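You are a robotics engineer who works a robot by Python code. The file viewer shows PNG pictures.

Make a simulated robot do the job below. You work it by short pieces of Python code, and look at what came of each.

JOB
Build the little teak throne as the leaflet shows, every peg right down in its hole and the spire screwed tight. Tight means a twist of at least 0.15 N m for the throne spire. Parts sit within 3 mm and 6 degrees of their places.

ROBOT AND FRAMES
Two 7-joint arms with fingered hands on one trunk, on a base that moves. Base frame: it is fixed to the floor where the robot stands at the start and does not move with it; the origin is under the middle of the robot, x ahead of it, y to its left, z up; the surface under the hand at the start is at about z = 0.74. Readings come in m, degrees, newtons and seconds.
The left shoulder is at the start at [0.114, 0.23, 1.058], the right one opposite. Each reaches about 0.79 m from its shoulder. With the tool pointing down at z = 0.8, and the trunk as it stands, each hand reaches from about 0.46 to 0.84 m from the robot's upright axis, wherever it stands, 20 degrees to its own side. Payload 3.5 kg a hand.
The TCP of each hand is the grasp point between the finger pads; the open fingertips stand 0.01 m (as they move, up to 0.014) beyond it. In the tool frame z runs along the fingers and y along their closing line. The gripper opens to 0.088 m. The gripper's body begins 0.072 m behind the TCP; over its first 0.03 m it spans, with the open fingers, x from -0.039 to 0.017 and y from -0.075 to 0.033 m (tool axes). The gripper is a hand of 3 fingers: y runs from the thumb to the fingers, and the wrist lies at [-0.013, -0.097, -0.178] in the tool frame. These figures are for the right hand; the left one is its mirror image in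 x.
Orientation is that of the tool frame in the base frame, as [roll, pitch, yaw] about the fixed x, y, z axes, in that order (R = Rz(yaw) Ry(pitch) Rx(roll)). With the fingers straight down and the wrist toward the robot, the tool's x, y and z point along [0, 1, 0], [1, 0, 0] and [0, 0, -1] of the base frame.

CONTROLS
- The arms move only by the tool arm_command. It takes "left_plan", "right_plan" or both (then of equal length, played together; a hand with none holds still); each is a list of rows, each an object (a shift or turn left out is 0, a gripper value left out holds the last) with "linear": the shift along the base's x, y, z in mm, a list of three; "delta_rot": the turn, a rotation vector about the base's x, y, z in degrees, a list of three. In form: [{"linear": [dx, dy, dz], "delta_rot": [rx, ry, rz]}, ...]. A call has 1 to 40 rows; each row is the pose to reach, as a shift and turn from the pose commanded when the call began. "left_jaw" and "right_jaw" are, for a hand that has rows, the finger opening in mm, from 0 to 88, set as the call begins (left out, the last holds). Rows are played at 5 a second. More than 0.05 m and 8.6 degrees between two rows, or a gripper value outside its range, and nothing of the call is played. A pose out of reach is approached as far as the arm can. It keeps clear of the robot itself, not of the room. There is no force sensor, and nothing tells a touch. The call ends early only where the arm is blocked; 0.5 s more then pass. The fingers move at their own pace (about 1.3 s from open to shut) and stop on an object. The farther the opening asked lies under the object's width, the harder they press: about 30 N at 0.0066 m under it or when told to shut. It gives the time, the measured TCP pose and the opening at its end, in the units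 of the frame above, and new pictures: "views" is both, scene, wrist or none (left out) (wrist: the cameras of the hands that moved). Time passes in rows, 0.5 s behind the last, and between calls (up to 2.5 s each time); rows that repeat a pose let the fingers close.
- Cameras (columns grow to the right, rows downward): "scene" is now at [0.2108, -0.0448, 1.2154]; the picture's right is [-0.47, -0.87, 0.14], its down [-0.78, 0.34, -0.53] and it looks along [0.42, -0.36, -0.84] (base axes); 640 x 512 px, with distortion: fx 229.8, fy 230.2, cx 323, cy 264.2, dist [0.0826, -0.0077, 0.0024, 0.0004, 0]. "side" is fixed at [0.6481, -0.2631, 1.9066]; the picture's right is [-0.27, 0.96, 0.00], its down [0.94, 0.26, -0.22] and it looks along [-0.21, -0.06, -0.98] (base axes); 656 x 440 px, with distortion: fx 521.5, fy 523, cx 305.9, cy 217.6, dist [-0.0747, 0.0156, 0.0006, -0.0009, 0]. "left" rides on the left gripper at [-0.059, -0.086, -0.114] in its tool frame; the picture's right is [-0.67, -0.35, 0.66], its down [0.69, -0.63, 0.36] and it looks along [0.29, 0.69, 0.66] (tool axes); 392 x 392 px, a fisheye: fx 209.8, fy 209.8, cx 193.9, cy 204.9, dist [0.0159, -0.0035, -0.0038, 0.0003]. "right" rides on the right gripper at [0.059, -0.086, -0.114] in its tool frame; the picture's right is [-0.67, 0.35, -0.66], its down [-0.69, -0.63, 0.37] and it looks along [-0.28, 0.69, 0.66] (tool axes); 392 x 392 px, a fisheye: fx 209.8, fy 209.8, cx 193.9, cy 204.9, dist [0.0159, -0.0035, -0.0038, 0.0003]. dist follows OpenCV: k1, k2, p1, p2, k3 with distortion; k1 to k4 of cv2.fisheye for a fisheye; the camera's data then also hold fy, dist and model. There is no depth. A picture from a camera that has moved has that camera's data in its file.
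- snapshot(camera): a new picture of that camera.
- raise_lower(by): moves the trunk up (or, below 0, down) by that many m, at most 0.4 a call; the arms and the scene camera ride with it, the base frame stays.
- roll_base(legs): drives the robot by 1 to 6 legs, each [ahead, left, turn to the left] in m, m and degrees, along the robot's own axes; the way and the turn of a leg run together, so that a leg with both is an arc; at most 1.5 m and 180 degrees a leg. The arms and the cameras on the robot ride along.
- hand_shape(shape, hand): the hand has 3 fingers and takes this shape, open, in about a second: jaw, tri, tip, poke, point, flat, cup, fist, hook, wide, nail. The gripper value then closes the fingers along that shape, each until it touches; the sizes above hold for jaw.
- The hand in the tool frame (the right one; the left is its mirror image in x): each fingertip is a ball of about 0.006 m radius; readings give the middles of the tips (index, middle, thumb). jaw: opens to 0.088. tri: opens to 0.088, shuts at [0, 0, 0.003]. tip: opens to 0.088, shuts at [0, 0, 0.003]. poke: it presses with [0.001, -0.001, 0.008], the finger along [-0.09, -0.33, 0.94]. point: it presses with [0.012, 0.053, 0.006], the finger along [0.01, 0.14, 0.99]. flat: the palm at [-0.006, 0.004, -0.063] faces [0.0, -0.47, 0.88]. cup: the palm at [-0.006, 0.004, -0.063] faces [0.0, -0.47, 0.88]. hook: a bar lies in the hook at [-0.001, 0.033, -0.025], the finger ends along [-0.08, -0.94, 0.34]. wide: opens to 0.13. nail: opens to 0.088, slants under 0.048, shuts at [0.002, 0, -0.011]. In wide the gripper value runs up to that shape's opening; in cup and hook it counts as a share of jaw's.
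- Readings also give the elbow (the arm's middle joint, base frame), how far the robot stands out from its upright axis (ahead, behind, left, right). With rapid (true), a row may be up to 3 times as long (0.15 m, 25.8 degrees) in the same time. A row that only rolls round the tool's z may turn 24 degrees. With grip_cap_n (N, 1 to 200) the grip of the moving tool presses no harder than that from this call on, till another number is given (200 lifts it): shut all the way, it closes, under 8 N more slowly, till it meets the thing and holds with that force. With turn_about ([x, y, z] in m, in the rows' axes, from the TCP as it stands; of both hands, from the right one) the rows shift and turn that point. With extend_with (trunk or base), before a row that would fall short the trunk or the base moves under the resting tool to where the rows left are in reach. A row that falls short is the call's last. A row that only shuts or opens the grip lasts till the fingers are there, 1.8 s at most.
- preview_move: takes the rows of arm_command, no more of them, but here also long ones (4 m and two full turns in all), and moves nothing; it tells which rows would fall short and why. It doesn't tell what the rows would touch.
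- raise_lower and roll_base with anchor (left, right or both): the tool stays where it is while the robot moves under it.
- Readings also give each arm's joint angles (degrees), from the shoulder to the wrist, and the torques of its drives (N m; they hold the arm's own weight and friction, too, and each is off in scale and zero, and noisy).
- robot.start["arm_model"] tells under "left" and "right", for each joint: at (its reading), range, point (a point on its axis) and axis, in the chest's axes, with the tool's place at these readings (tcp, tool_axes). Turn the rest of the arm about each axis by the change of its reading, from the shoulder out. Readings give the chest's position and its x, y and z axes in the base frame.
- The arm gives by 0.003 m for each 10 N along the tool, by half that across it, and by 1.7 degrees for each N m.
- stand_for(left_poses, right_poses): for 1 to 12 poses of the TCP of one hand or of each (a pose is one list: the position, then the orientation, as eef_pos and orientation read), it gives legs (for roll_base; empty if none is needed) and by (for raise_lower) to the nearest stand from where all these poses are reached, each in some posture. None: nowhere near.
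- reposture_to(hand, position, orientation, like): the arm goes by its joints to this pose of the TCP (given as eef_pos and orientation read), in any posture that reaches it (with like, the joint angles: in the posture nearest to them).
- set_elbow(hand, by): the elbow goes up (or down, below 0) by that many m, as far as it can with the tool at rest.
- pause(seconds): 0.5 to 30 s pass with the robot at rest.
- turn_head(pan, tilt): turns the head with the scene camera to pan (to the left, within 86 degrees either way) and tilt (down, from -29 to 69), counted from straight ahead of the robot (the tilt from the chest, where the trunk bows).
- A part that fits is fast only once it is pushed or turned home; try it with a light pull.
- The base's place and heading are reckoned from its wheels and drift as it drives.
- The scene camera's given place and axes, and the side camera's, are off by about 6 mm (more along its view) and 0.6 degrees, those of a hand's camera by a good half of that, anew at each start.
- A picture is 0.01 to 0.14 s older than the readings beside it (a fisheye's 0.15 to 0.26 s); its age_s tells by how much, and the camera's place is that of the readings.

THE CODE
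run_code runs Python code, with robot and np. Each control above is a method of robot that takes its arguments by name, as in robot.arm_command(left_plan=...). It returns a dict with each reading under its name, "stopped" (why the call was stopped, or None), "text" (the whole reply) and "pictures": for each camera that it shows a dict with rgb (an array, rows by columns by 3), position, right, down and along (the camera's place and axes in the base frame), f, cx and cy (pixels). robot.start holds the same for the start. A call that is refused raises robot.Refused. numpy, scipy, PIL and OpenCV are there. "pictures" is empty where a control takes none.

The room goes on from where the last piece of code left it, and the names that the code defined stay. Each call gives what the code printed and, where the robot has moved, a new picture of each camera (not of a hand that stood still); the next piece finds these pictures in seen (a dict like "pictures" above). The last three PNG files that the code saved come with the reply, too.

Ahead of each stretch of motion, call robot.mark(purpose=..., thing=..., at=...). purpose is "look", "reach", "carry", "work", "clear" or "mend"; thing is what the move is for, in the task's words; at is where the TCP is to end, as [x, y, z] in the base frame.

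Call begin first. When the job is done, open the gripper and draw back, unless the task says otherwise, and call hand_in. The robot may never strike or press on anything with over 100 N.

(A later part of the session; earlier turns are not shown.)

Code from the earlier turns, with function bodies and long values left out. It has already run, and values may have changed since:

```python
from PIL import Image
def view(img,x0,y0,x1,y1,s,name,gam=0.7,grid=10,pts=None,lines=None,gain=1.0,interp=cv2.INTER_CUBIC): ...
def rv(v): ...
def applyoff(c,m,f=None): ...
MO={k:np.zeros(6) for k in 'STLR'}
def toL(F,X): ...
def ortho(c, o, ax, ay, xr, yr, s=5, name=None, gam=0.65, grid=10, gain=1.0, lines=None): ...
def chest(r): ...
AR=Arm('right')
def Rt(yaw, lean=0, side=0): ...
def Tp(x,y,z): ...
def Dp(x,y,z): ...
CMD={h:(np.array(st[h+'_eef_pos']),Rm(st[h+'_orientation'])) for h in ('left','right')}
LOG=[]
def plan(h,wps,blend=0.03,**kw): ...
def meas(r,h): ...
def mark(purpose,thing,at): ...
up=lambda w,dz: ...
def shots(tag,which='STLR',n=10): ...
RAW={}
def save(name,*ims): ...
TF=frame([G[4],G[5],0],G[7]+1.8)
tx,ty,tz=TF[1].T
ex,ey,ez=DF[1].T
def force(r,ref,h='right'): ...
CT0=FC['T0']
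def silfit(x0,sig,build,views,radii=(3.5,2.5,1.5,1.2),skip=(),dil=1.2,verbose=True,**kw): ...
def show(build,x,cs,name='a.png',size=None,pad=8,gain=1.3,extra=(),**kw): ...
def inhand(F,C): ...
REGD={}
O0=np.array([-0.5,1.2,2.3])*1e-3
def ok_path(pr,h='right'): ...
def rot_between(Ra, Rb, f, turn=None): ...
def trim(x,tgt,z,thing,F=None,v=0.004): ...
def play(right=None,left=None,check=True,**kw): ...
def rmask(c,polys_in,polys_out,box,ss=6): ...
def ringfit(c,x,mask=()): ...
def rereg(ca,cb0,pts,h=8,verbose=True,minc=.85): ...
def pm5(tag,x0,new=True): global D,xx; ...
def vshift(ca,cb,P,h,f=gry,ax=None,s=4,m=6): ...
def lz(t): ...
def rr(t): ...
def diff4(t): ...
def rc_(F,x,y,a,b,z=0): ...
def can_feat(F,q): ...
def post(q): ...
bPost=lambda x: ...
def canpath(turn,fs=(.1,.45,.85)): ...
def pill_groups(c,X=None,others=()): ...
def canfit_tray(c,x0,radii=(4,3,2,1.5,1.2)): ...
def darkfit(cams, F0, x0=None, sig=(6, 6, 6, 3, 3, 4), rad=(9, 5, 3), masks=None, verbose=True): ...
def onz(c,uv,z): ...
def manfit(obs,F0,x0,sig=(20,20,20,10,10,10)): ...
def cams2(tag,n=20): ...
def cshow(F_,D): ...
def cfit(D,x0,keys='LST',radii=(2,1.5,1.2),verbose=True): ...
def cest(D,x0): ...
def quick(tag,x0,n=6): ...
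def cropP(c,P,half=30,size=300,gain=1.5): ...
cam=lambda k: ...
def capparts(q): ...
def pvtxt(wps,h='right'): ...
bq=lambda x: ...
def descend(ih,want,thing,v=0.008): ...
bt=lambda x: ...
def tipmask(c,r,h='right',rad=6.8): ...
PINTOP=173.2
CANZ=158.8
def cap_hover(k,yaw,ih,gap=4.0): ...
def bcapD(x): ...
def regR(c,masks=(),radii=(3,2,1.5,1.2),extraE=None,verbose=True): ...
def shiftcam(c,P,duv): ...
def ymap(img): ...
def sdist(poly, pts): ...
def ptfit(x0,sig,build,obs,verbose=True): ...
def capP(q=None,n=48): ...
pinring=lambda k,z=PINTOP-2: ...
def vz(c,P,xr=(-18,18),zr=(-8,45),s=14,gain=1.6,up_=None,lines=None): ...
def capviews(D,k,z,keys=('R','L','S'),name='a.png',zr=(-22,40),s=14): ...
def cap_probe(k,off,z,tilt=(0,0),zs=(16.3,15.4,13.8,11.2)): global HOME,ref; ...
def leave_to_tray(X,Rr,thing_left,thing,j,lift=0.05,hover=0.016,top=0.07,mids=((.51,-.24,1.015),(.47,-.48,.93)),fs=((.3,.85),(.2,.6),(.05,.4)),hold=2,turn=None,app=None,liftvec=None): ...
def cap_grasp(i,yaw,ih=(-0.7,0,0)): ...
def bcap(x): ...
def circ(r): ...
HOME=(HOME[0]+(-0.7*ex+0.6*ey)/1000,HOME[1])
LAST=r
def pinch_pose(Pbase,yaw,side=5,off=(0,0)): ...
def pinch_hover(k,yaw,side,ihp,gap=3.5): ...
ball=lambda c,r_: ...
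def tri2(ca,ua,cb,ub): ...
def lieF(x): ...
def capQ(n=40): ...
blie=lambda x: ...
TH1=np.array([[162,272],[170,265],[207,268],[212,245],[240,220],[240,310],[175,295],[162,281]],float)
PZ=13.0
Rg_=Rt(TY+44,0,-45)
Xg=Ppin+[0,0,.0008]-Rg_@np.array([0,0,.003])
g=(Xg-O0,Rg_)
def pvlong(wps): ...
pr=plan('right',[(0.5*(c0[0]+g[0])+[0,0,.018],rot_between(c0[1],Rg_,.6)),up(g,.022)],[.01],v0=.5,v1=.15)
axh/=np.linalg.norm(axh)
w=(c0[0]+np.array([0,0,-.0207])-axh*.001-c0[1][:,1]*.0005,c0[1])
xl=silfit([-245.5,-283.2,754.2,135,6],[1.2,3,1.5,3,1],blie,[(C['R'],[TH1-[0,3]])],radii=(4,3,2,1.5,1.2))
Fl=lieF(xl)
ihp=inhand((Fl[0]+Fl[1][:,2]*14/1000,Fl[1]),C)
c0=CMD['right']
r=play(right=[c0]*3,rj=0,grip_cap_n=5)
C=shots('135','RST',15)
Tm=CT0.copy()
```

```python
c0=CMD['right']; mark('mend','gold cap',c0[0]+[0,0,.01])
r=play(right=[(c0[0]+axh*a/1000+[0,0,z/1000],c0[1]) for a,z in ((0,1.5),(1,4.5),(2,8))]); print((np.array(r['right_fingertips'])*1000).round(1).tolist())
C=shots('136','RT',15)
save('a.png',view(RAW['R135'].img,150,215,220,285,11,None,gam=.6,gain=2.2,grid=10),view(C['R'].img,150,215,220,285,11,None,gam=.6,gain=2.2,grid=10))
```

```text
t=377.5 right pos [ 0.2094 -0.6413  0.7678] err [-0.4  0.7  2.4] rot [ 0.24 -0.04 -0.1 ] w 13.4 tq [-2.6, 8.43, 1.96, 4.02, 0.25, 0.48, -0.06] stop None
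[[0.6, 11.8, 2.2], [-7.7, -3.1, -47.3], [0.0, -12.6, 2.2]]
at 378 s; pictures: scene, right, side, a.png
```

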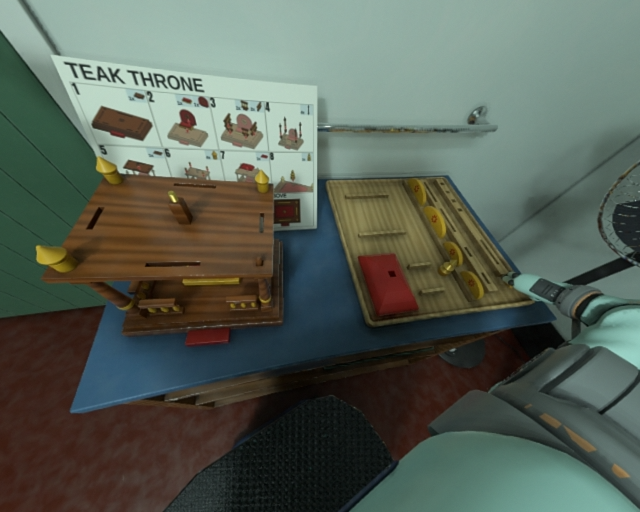

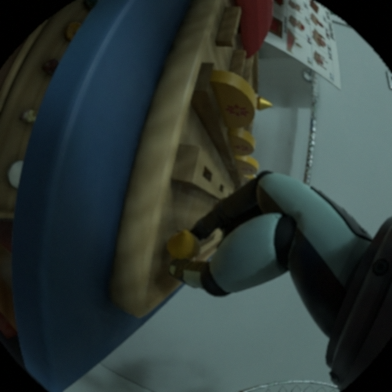

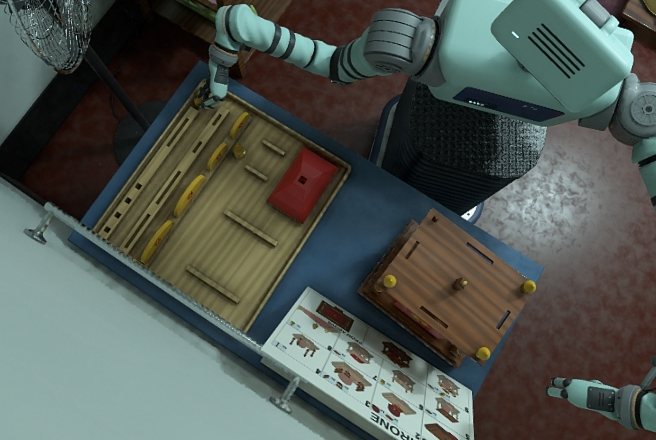

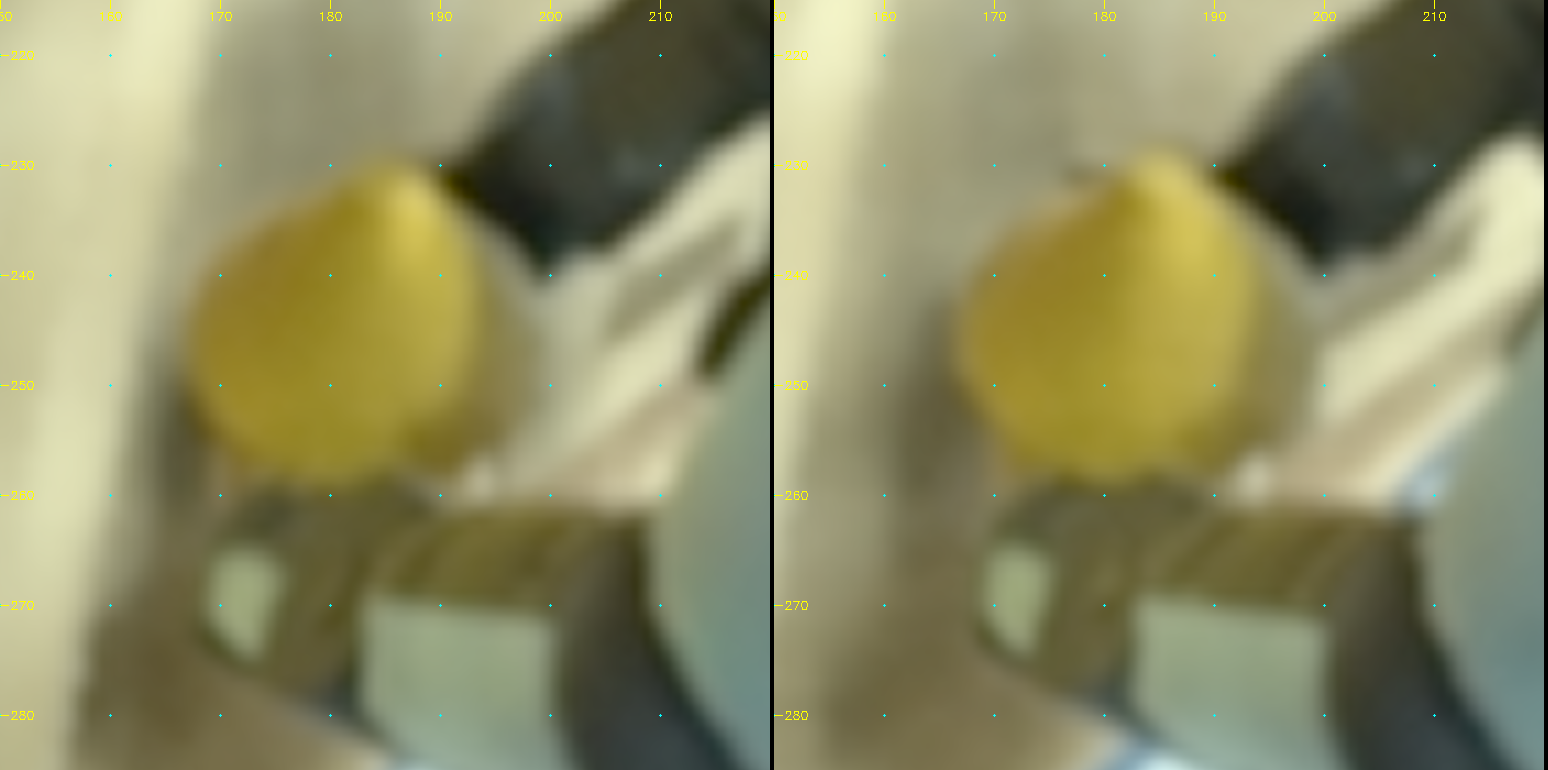

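```python
IHl=inhand(Fl,{'R':applyoff(RAW['R134'],MO['R'])}) if False else None
class _C: pass
cc=_C(); cc.nom=RAW['R134']; IHl=inhand(Fl,{'R':cc}); print((IHl[0]*1000).round(1),IHl[1][:,2].round(3))
def upright_tool(yaw,axis_t):
    al=np.degrees(np.arctan2(axis_t[0],-axis_t[2])); Rp=Rt(yaw,0,al); a=Rp@axis_t; v=np.cross(a,[0,0,1.]); return rv(v)@Rp
def simpath(pr,q=None):
    q=np.array(LAST['right_joint angles'] if q is None else q,float); ch=chest(LAST); out=[]
    for w in pr:
        q,e=AR.ik(w[0],w[1],q,ch); _,_,P,A=AR.fk(q,ch); out.append(np.r_[w[0],P[3],q,e*1000])
    return np.array(out)
np.set_printoptions(linewidth=200,suppress=True)
c0=CMD['right']
Rp=upright_tool(35,IHl[1][:,2]); tp=(Dp(-75,-105,PINTOP+5)-Rp@IHl[0]-O0,Rp)
pr=plan('right',[up(c0,.10),(np.array([.33,-.54,.97]),rot_between(c0[1],Rp,.45)),(np.array([.41,-.27,1.01]),rot_between(c0[1],Rp,.9)),up(tp,.03),tp],[.04,.1,.1,.02],v0=.6,v1=.08)
print(ok_path(pr)); print(simpath(pr)[::2].round(2))
```

```text
[-6.5  0.3 13.2] [ 0.624 -0.04  -0.781]
(True, 'every row is in reach')
[[   0.21   -0.64    0.78    0.02   -0.35    0.76    0.71   15.94   88.6   116.22  101.67 -111.36  -63.26    0.  ]
 [   0.21   -0.64    0.86   -0.01   -0.4     0.79   -6.97   25.97   87.25  120.17  109.17 -112.98  -46.98    0.06]
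 [   0.26   -0.6     0.91   -0.04   -0.47    0.87  -17.75   44.1    79.53  120.1   119.1  -113.02  -19.76    0.12]
 [   0.31   -0.55    0.95   -0.01   -0.51    0.96  -24.76   62.62   75.36  114.35  131.56 -110.55   -1.7     0.04]
 [   0.34   -0.49    0.98    0.02   -0.53    1.02  -28.1    76.59   72.23  111.47  142.88 -106.07   11.32    0.02]
 [   0.37   -0.4     0.99    0.06   -0.54    1.05  -27.8    86.54   67.66  113.15  149.4   -97.47   20.39    0.02]
 [   0.39   -0.32    1.      0.1    -0.53    1.09  -26.     96.92   61.35  114.32  154.32  -84.64   24.15    0.03]
 [   0.4    -0.24    1.01    0.14   -0.52    1.13  -25.38  107.71   56.75  117.72  157.5   -68.1    24.57    0.02]
 [   0.4    -0.16    1.      0.18   -0.5     1.16  -26.2   118.59   56.13  123.25  156.87  -50.56   25.84    0.02]
 [   0.39   -0.1     1.      0.21   -0.47    1.19  -27.49  128.24   57.42  125.84  156.04  -37.54   27.05    0.  ]
 [   0.39   -0.08    0.98    0.22   -0.46    1.19  -30.99  131.38   56.66  127.59  153.33  -30.11   24.29    0.  ]]
at 378 s; pictures: scene, side
```

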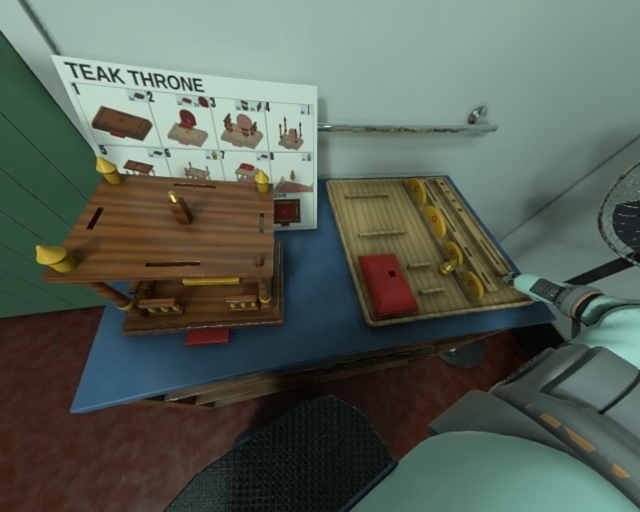

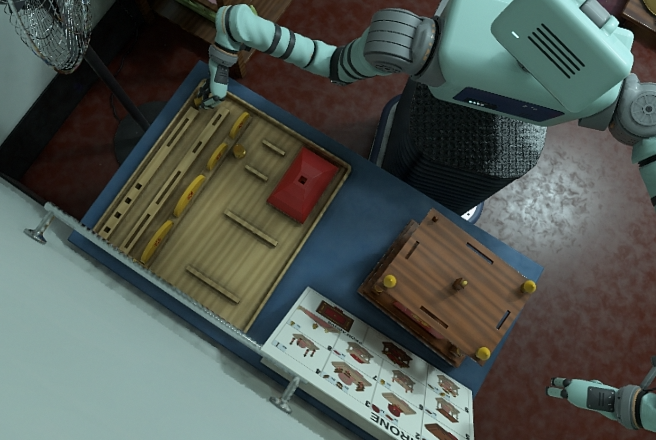

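```python
Rp=upright_tool(28,IHl[1][:,2]); tp=(Dp(-75,-105,PINTOP+6)-Rp@IHl[0]-O0,Rp)
mid=(np.array([.38,-.40,.99]),rot_between(c0[1],Rp,.7))
pr=plan('right',[up(c0,.10),(np.array([.33,-.54,.96]),rot_between(c0[1],Rp,.45)),mid],[.04,.08],v0=.6,v1=.7)
mark('carry','gold cap',tp[0]+O0); r=play(right=pr); print(r['right_elbow'],r['right_joint angles'],r['right_gripper_width'])
if r['right_elbow'][2]>0.93 and r['right_gripper_width']>0.009:
    pr=plan('right',[(np.array([.41,-.25,1.01]),rot_between(c0[1],Rp,.93)),up(tp,.03),tp],[.08,.02],v0=.7,v1=.08)
    print(ok_path(pr+[up(tp,-.025)]))
    r=play(right=pr); print(r['right_elbow'],r['right_joint angles'],r['right_gripper_width'])
    D=cams2('137',14); capviews(D,0,178)
```

```text
t=380.7 right pos [ 0.3805 -0.3979  0.9908] err [0.5 2.1 0.8] rot [ 0.06  0.09 -0.32] w 13.3 tq [2.37, 7.1, 5.52, -1.05, 0.01, 0.49, -0.04] stop None
[0.0611, -0.5432, 1.0535] [-28.3, 86.4, 68.4, 114.9, 146.9, -93.6, 25.4] 0.0133
(True, 'every row is in reach')
t=383.4 right pos [ 0.3897 -0.0817  0.9747] err [-0.9  0.3  2.9] rot [0.33 0.05 0.15] w 13.6 tq [6.84, 2.35, 4.53, -2.48, -0.09, 0.46, 0.02] stop None
[0.2145, -0.4628, 1.1898] [-27.3, 129.5, 55.3, 133.2, 134.9, -25.3, 45.6] 0.0136
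L 14 [ 0.57 -0.51 -0.73 -0.14 -0.18 -0.07] 0.07
S 9 [-0.65  0.52  0.36 -0.02 -0.04  0.01] 0.1
elev 62.2 dist 0.16 right(dais) [ 0.94 -0.34  0.  ]
elev 17.4 dist 0.411 right(dais) [-1.    0.04  0.  ]
elev 55.3 dist 0.315 right(dais) [ 0.18 -0.98  0.  ]
at 383 s; pictures: scene, right, side, a.png
```

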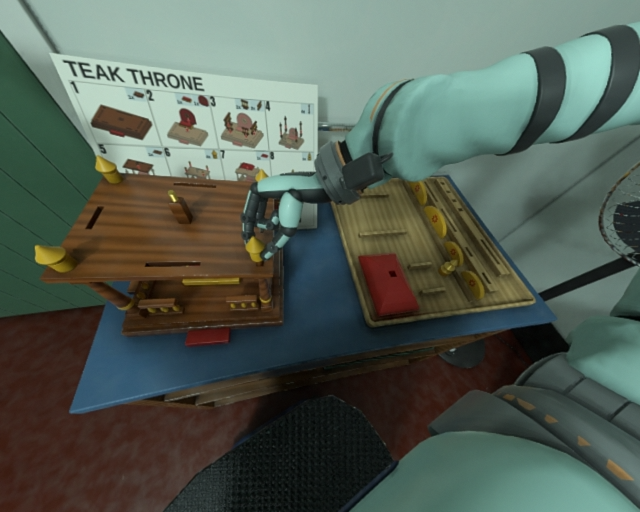

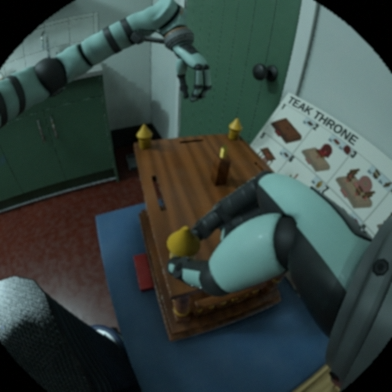

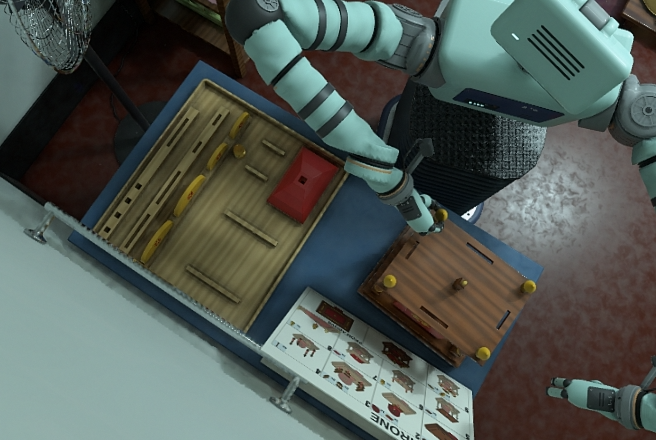

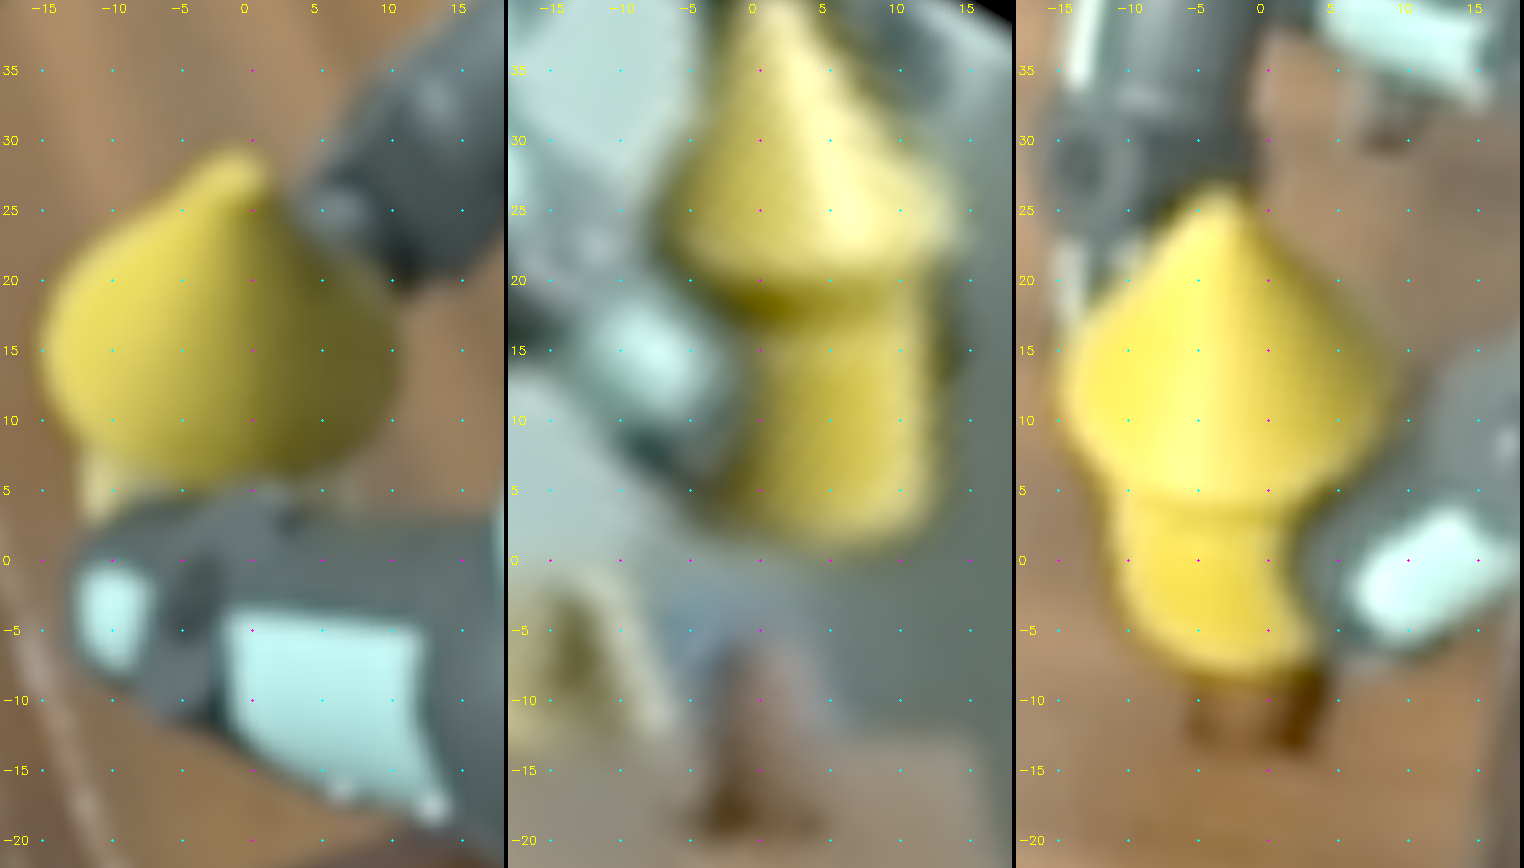

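```python
xe=np.array([-75-3.4,-105+1.3,181.7,-1.9,2.7,0])
r=trim(xe,[-75,-105,PINTOP,0,0,0],2.3,'gold cap')
D=cams2('138',14); capviews(D,0,175,keys='LS',s=16)
```

```text
t=385.4 right pos [ 0.3915 -0.0832  0.9672] err [-1.1  1.4  1.4] rot [ 0.11 -0.01 -0.22] w 13.5 tq [6.38, 3.06, 4.17, -2.44, -0.15, 0.41, -0.01] stop None
L 14 [ 0.7  -0.05 -0.52 -0.16 -0.16 -0.09] 0.03
S 9 [-0.41  0.74  0.2  -0.03 -0.02  0.01] 0.08
elev 17.8 dist 0.413 right(dais) [-1.    0.04  0.  ]
elev 55.6 dist 0.318 right(dais) [ 0.18 -0.98  0.  ]
at 385 s; pictures: scene, right, side, a.png
```

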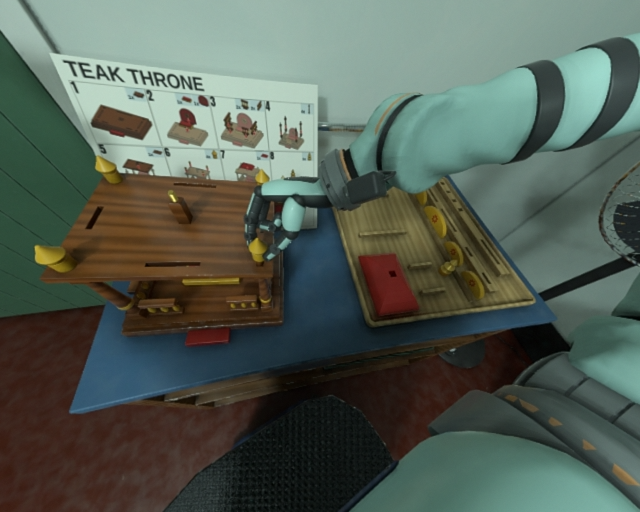

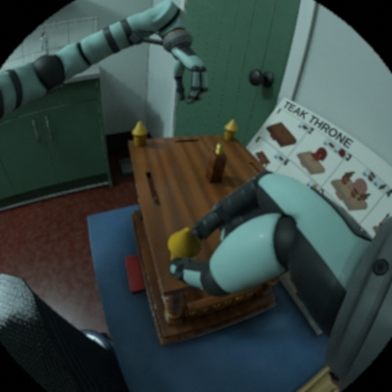

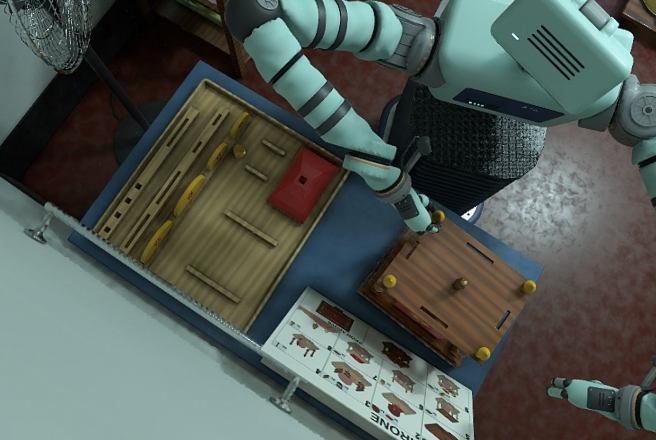

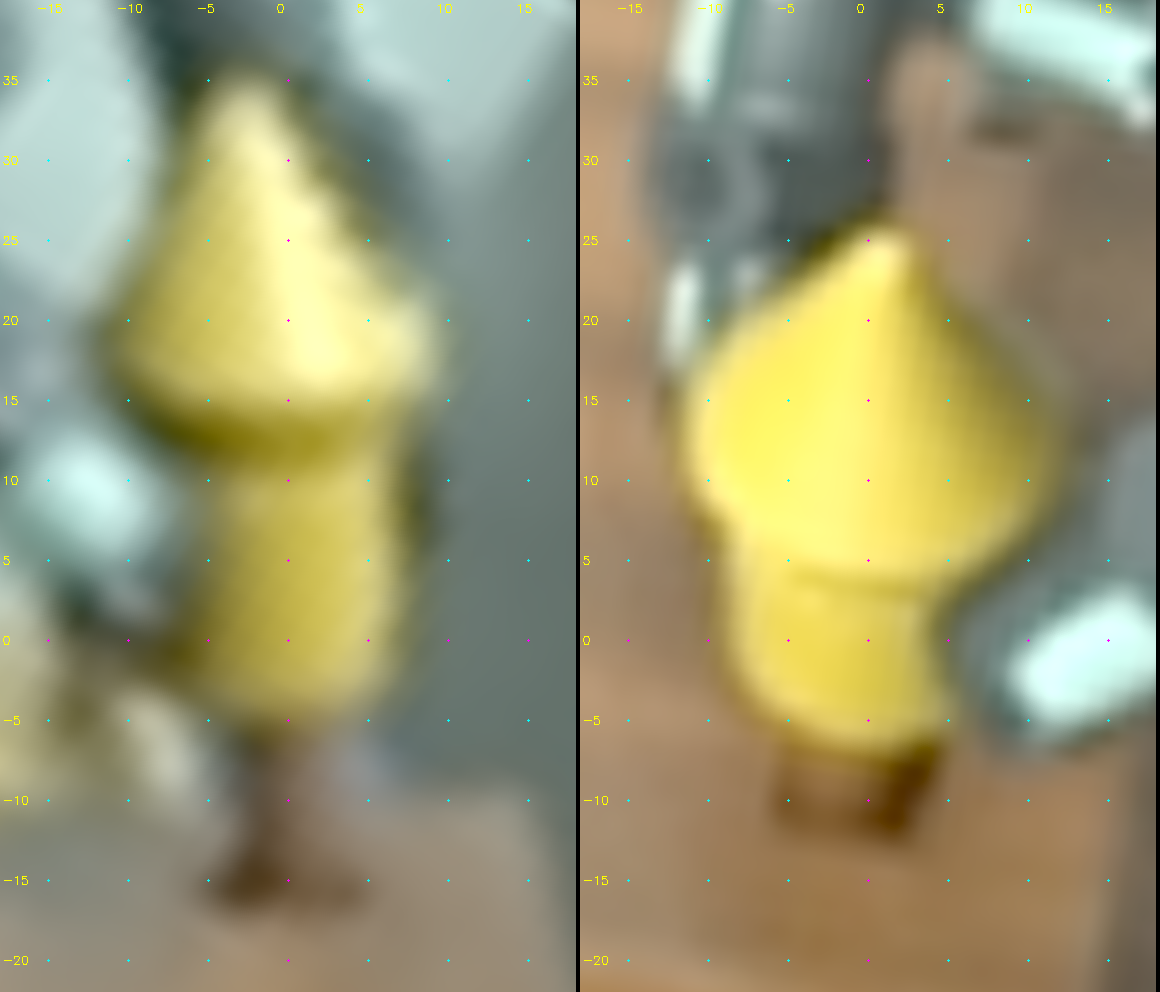

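```python
r=cap_probe(0,(1.1,-0.5),173.0,tilt=(0,1.0),zs=(14.4,13.6,12.2,10.3))
D=cams2('139',10); capviews(D,0,169,keys='LS',s=14)
```

```text
t=386.6 right pos [ 0.3914 -0.0818  0.9645] err [-0.2  1.9  2.5] rot [-0.1   0.12 -0.13] w 13.5 tq [6.7, 3.24, 4.37, -2.27, -0.12, 0.56, 0.0] stop None
F [-0.22  1.16  0.06  0.01 -0.04 -0.02] [[0.6, 11.8, 2.2], [-7.7, -3.1, -47.3], [0.0, -12.2, 2.3]]
L 15 [ 0.18 -0.29 -0.41 -0.16 -0.2  -0.06] 0.05
S 8 [-0.2   0.58  0.29 -0.01  0.01 -0.01] 0.12
elev 18.6 dist 0.414 right(dais) [-1.    0.04  0.  ]
elev 56.3 dist 0.323 right(dais) [ 0.18 -0.98  0.  ]
at 387 s; pictures: scene, right, side, a.png
```

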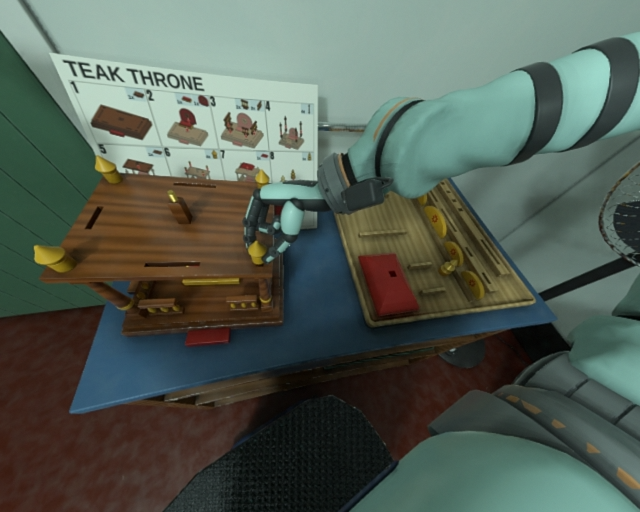

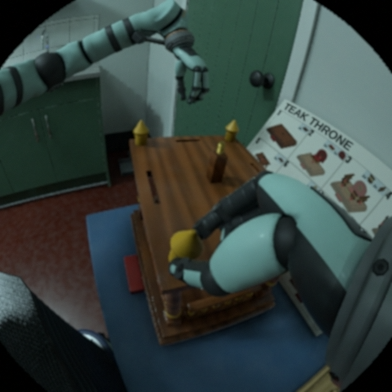

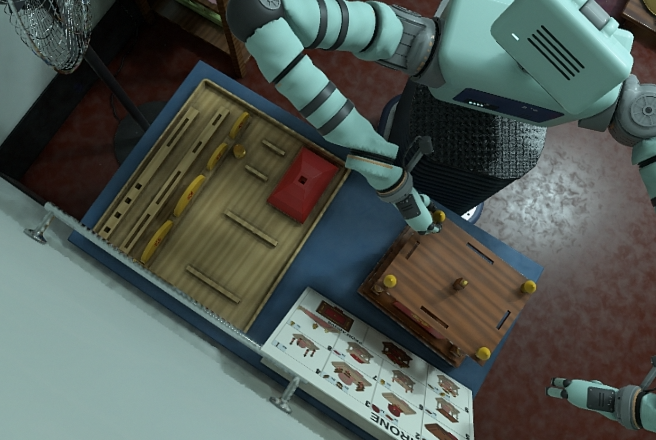

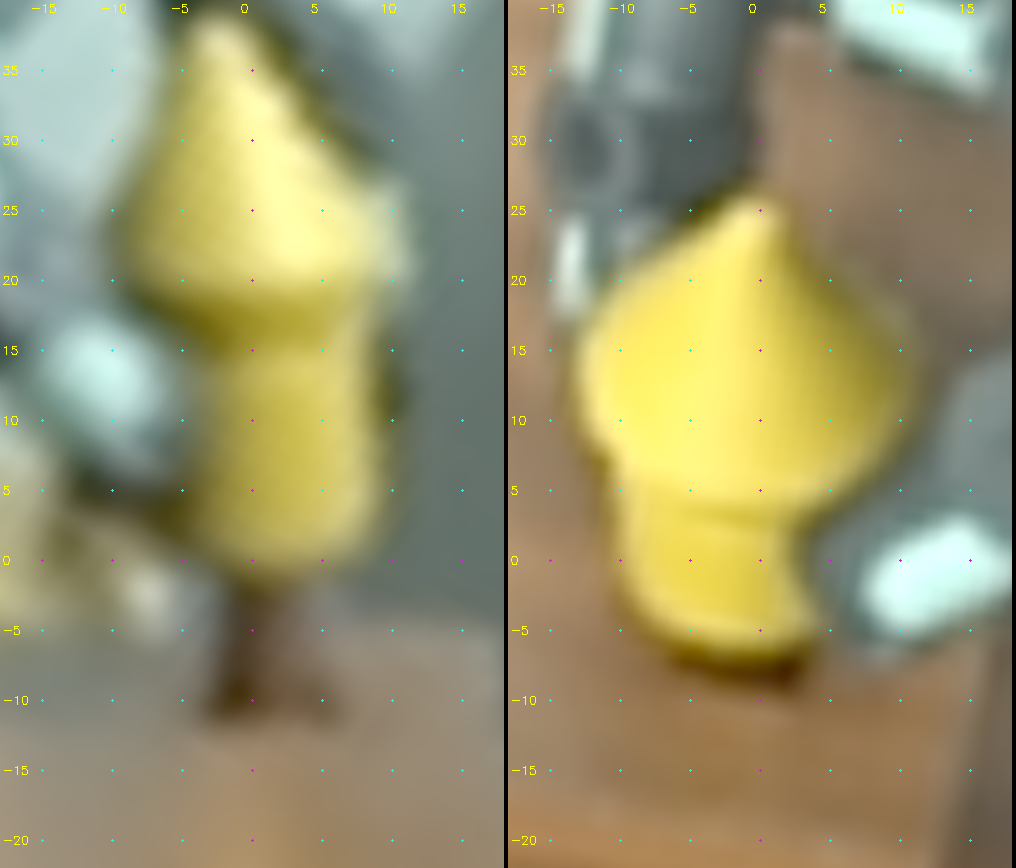

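```python
save('a.png',view(RAW['R138'].img,155,215,225,285,11,None,gam=.6,gain=1.6,grid=5),view(RAW['R139'].img,155,215,225,285,11,None,gam=.6,gain=1.6,grid=5))
D8={k:REGD[k+'138'][1] for k in 'LS'}; D0={k:REGD[k+'129'][1] for k in 'LS'}
P=Dp(-75,-105,170)
save('b.png',vz(D0['L'],P,zr=(-20,42),s=13),vz(D8['L'],P,zr=(-20,42),s=13),vz(D['L'],P,zr=(-20,42),s=13))
```

```text
elev 18.5 dist 0.413 right(dais) [-1.    0.04  0.  ]
elev 18.5 dist 0.414 right(dais) [-1.    0.04  0.  ]
elev 18.5 dist 0.414 right(dais) [-1.    0.04  0.  ]
at 387 s; pictures: a.png, b.png
```

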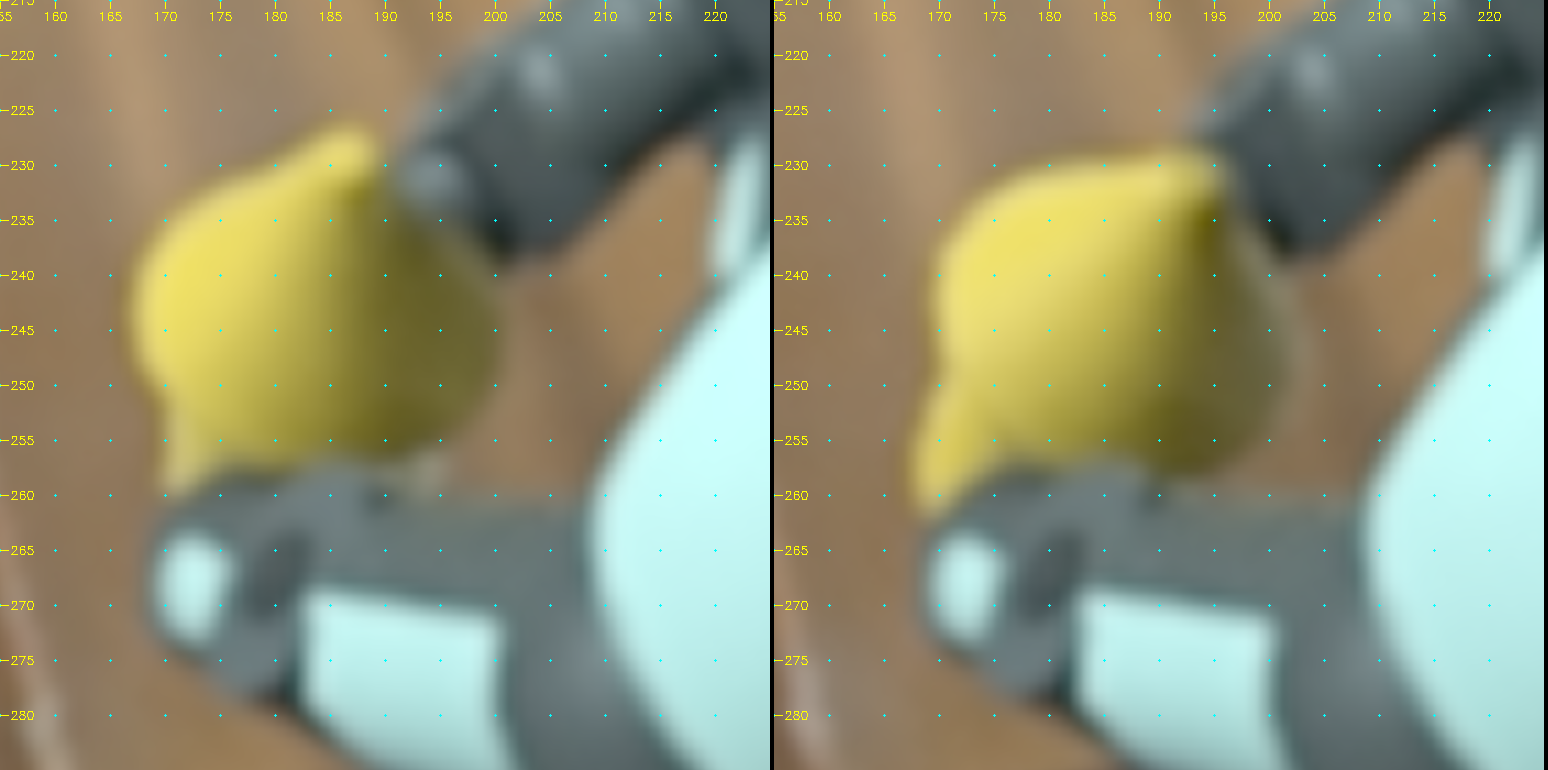

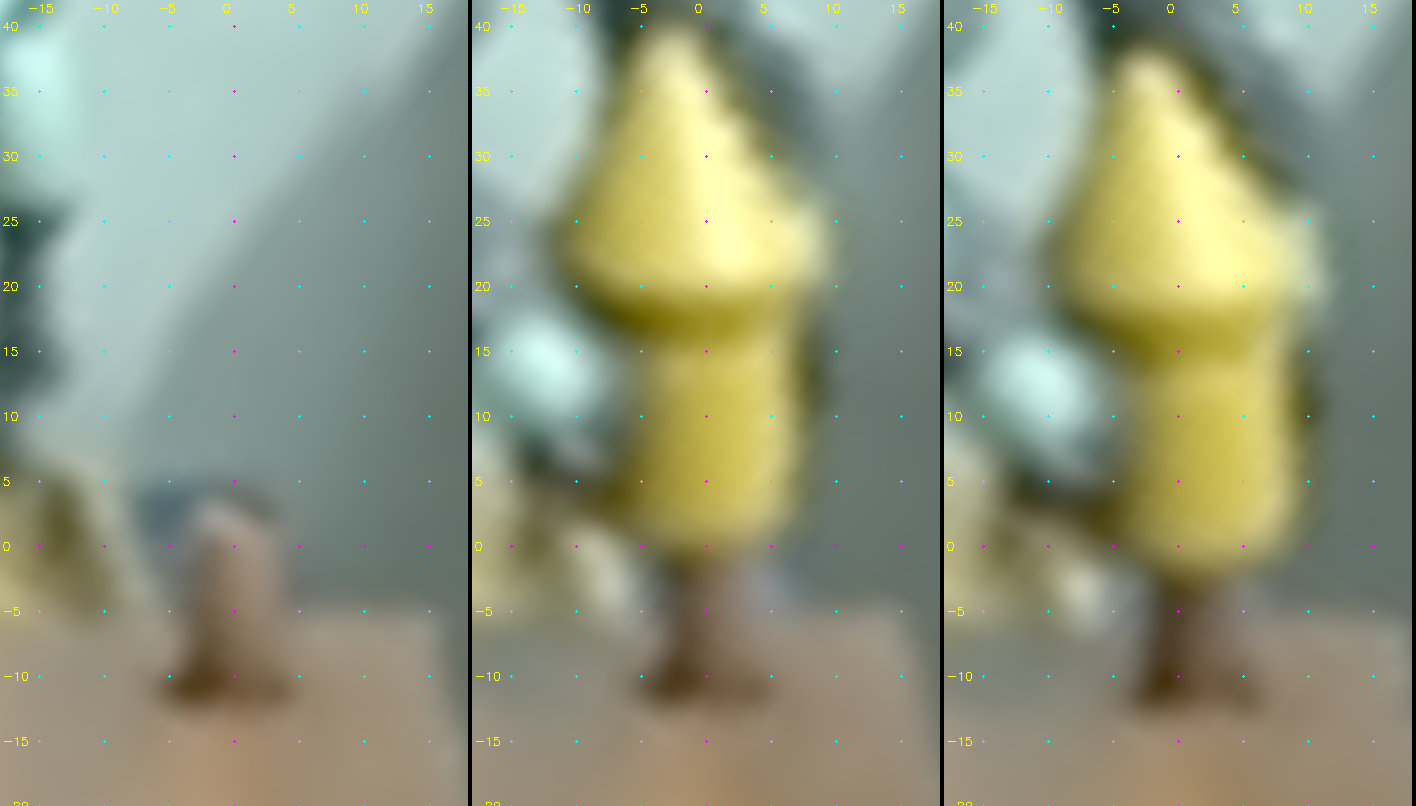

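```python
HOME=(HOME[0]+(-0.6*ex+0.5*ey)/1000,HOME[1]); ref=LAST; mark('work','gold cap',HOME[0]+O0)
r=play(right=[up(HOME,z/1000) for z in (9,6.5,3,-0.5,-2.8,-3.6)]); print(force(r,ref),(np.array(r['right_fingertips'])*1000).round(1).tolist())
D=cams2('140',10); capviews(D,0,CANZ,keys='LS',zr=(-15,42))
```

```text
t=388.0 right pos [ 0.3901 -0.0818  0.9519] err [-1.2  1.2  3.8] rot [-0.02 -0.02 -0.25] w 14.8 tq [4.54, 3.42, 3.28, -1.33, -0.18, -0.13, -0.14] stop None
[-0.9  -1.86 -4.    0.21  0.06  0.16] [[0.6, 12.2, 2.7], [-7.7, -3.1, -47.3], [2.3, -12.4, 1.3]]
L 15 [ 0.46 -0.15 -0.54 -0.18 -0.19 -0.09] 0.05
S 8 [-0.02  0.58  0.14 -0.    0.04 -0.  ] 0.06
elev 19.9 dist 0.418 right(dais) [-1.    0.04  0.  ]
elev 57.2 dist 0.331 right(dais) [ 0.18 -0.98  0.  ]
at 388 s; pictures: scene, right, side, a.png
```

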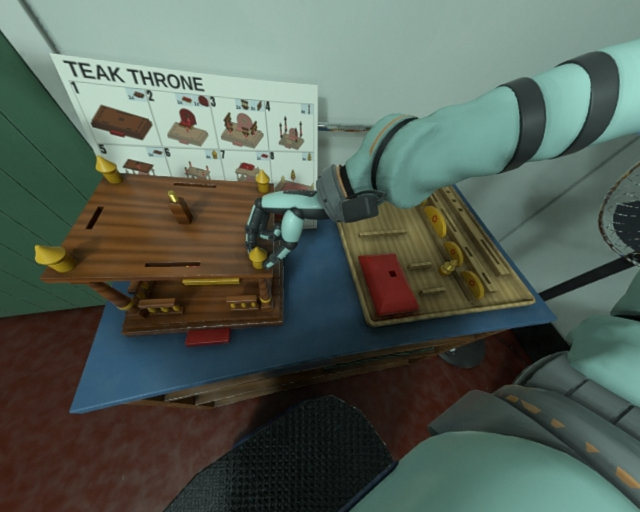

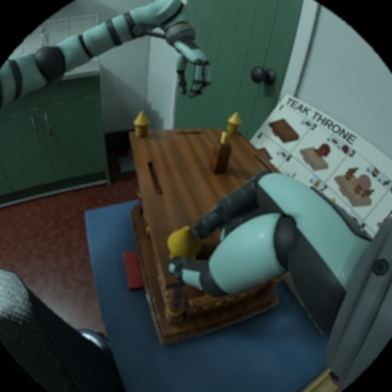

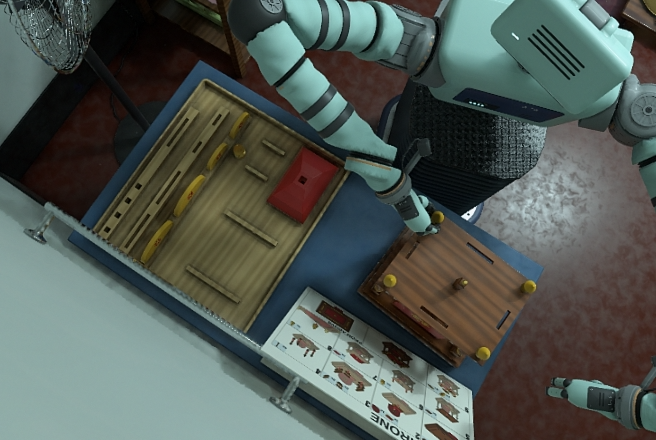

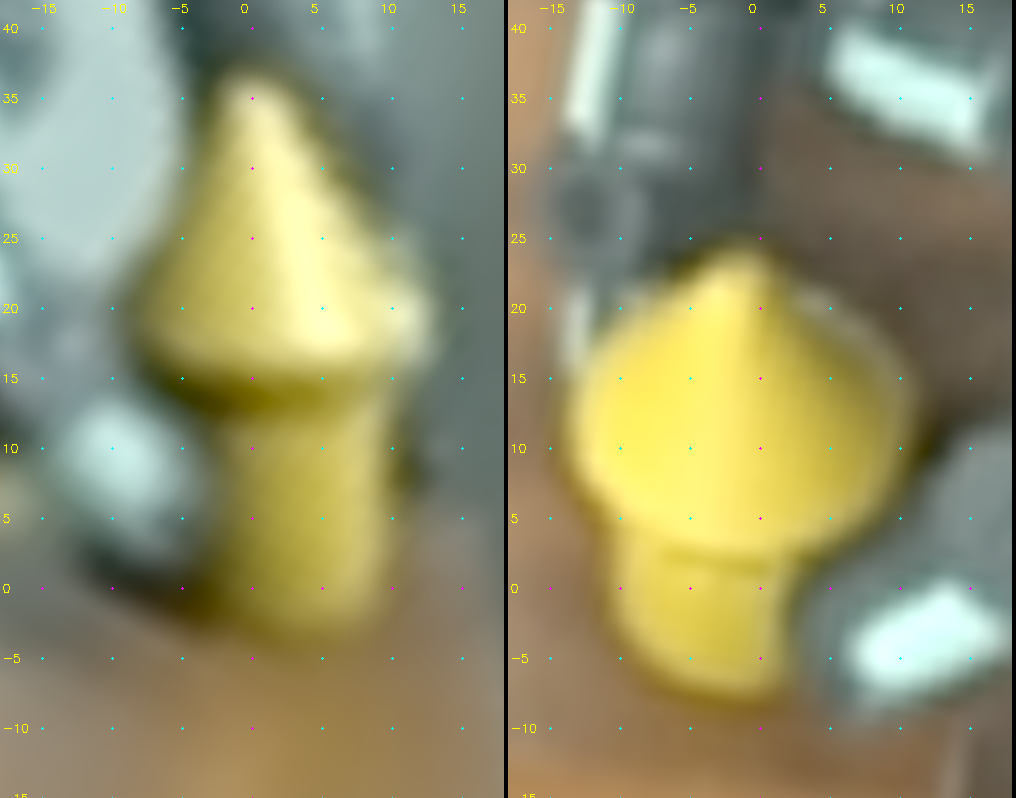

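```python
C=shots('140','ST',20); Tm=CT0.copy(); Tm.img=C['T'].img; Sm=D['S']
Pd=Tp(-220,42,770)
a=ortho(Tm,Tp(0,0,760),tx,ty,(-310,-130),(-60,140),s=4,gain=1.6)
save('a.png',a,view(Sm.img,345,245,430,330,9.4,None,gam=.6,gain=1.8))
L_=[]
for k,c in RAW.items():
    if k[0]!='R': continue
    d=np.linalg.norm(c.p-Pd); uv=c.proj(Pd)[0]
    if np.hypot(uv[0]-196,uv[1]-196)<190 and 15<uv[0]<377 and 15<uv[1]<377: L_.append((round(d*1000),k,uv.round().tolist()))
print(sorted(L_)[:20])
```

```text
[(236, 'R2', [226.0, 180.0]), (236, 'R3', [226.0, 180.0]), (256, 'R1', [201.0, 194.0]), (367, 'R130', [163.0, 49.0]), (367, 'R131', [163.0, 49.0]), (371, 'R129', [157.0, 57.0]), (423, 'R132', [236.0, 115.0]), (433, 'R27', [297.0, 332.0]), (436, 'R26', [286.0, 339.0]), (444, 'R25', [286.0, 326.0]), (548, 'R23', [312.0, 345.0]), (553, 'R22', [306.0, 344.0]), (624, 'R47', [275.0, 362.0]), (625, 'R50', [274.0, 365.0]), (625, 'R55', [286.0, 349.0]), (628, 'R46', [274.0, 359.0]), (630, 'R51', [279.0, 350.0]), (630, 'R54', [281.0, 349.0]), (631, 'R52', [280.0, 346.0]), (633, 'R45', [276.0, 349.0])]
at 388 s; pictures: a.png
```

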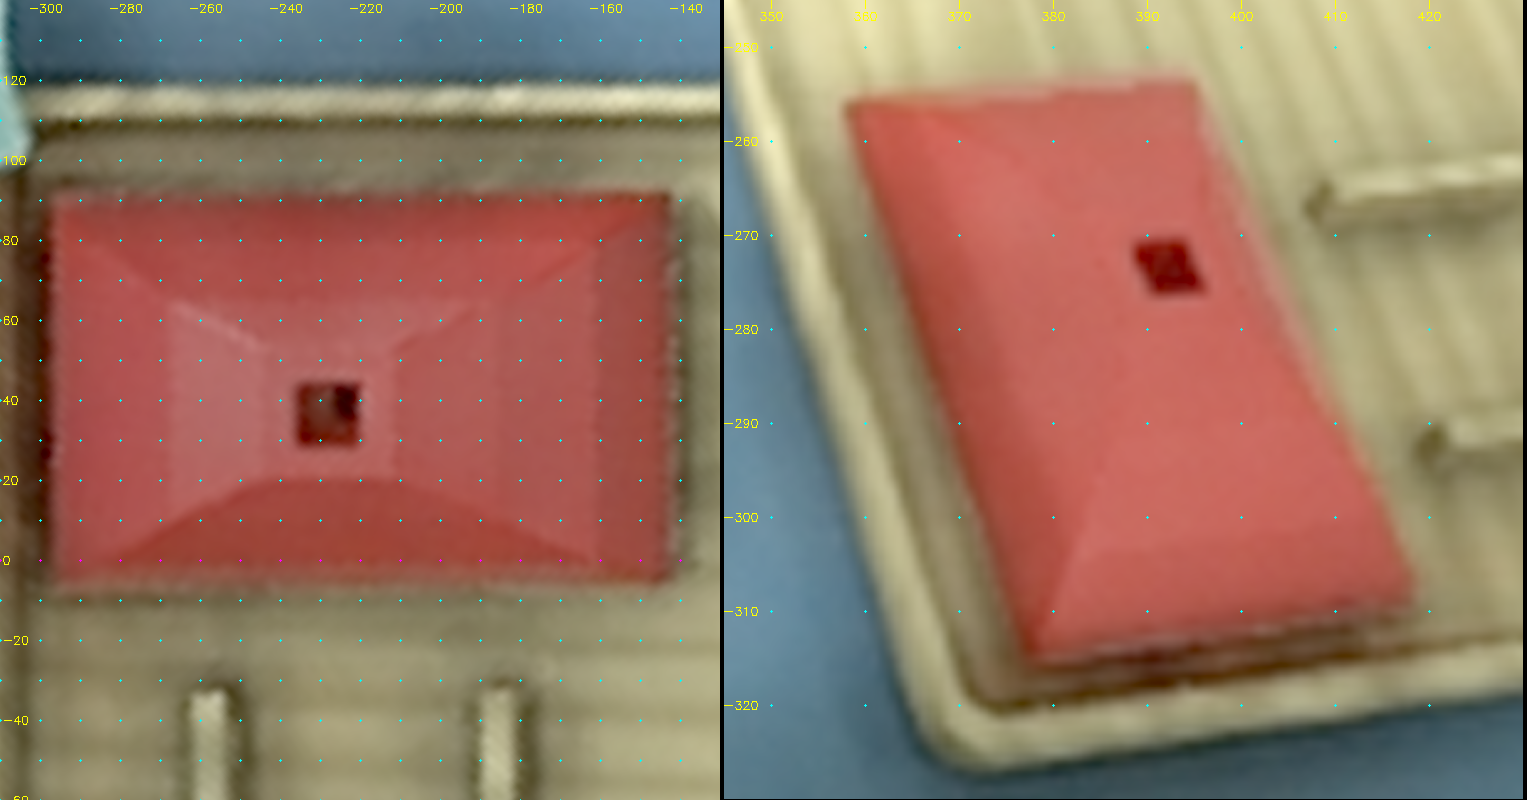

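```python
ims=[]
for k in ('R129','R130','R132'):
    c=cam(k); ims.append(ortho(c,Tp(0,-5,0),tx,np.array([0,0,1.]),(-320,-125),(735,825),s=5,gain=2.0))
Image.fromarray(np.vstack(ims)).save('a.png')
save('b.png',view(RAW['R2'].img,160,120,290,250,6,None,gam=.6,gain=1.7),view(RAW['R1'].img,140,130,270,260,6,None,gam=.6,gain=1.7))
save('c.png',view(RAW['R102'].img,190,270,350,392,5,None,gam=.8,gain=1.0,grid=0),view(RAW['R127'].img,120,60,280,260,4,None,gam=.8,gain=1.0,grid=0))
for k in ('R129','R132','R2'): print((toL(TF,RAW[k].p)*1000).round())
```

```text
[-370. -274.  894.]
[-308. -349.  905.]
[-290. -150.  888.]
at 388 s; pictures: a.png, b.png, c.png
```

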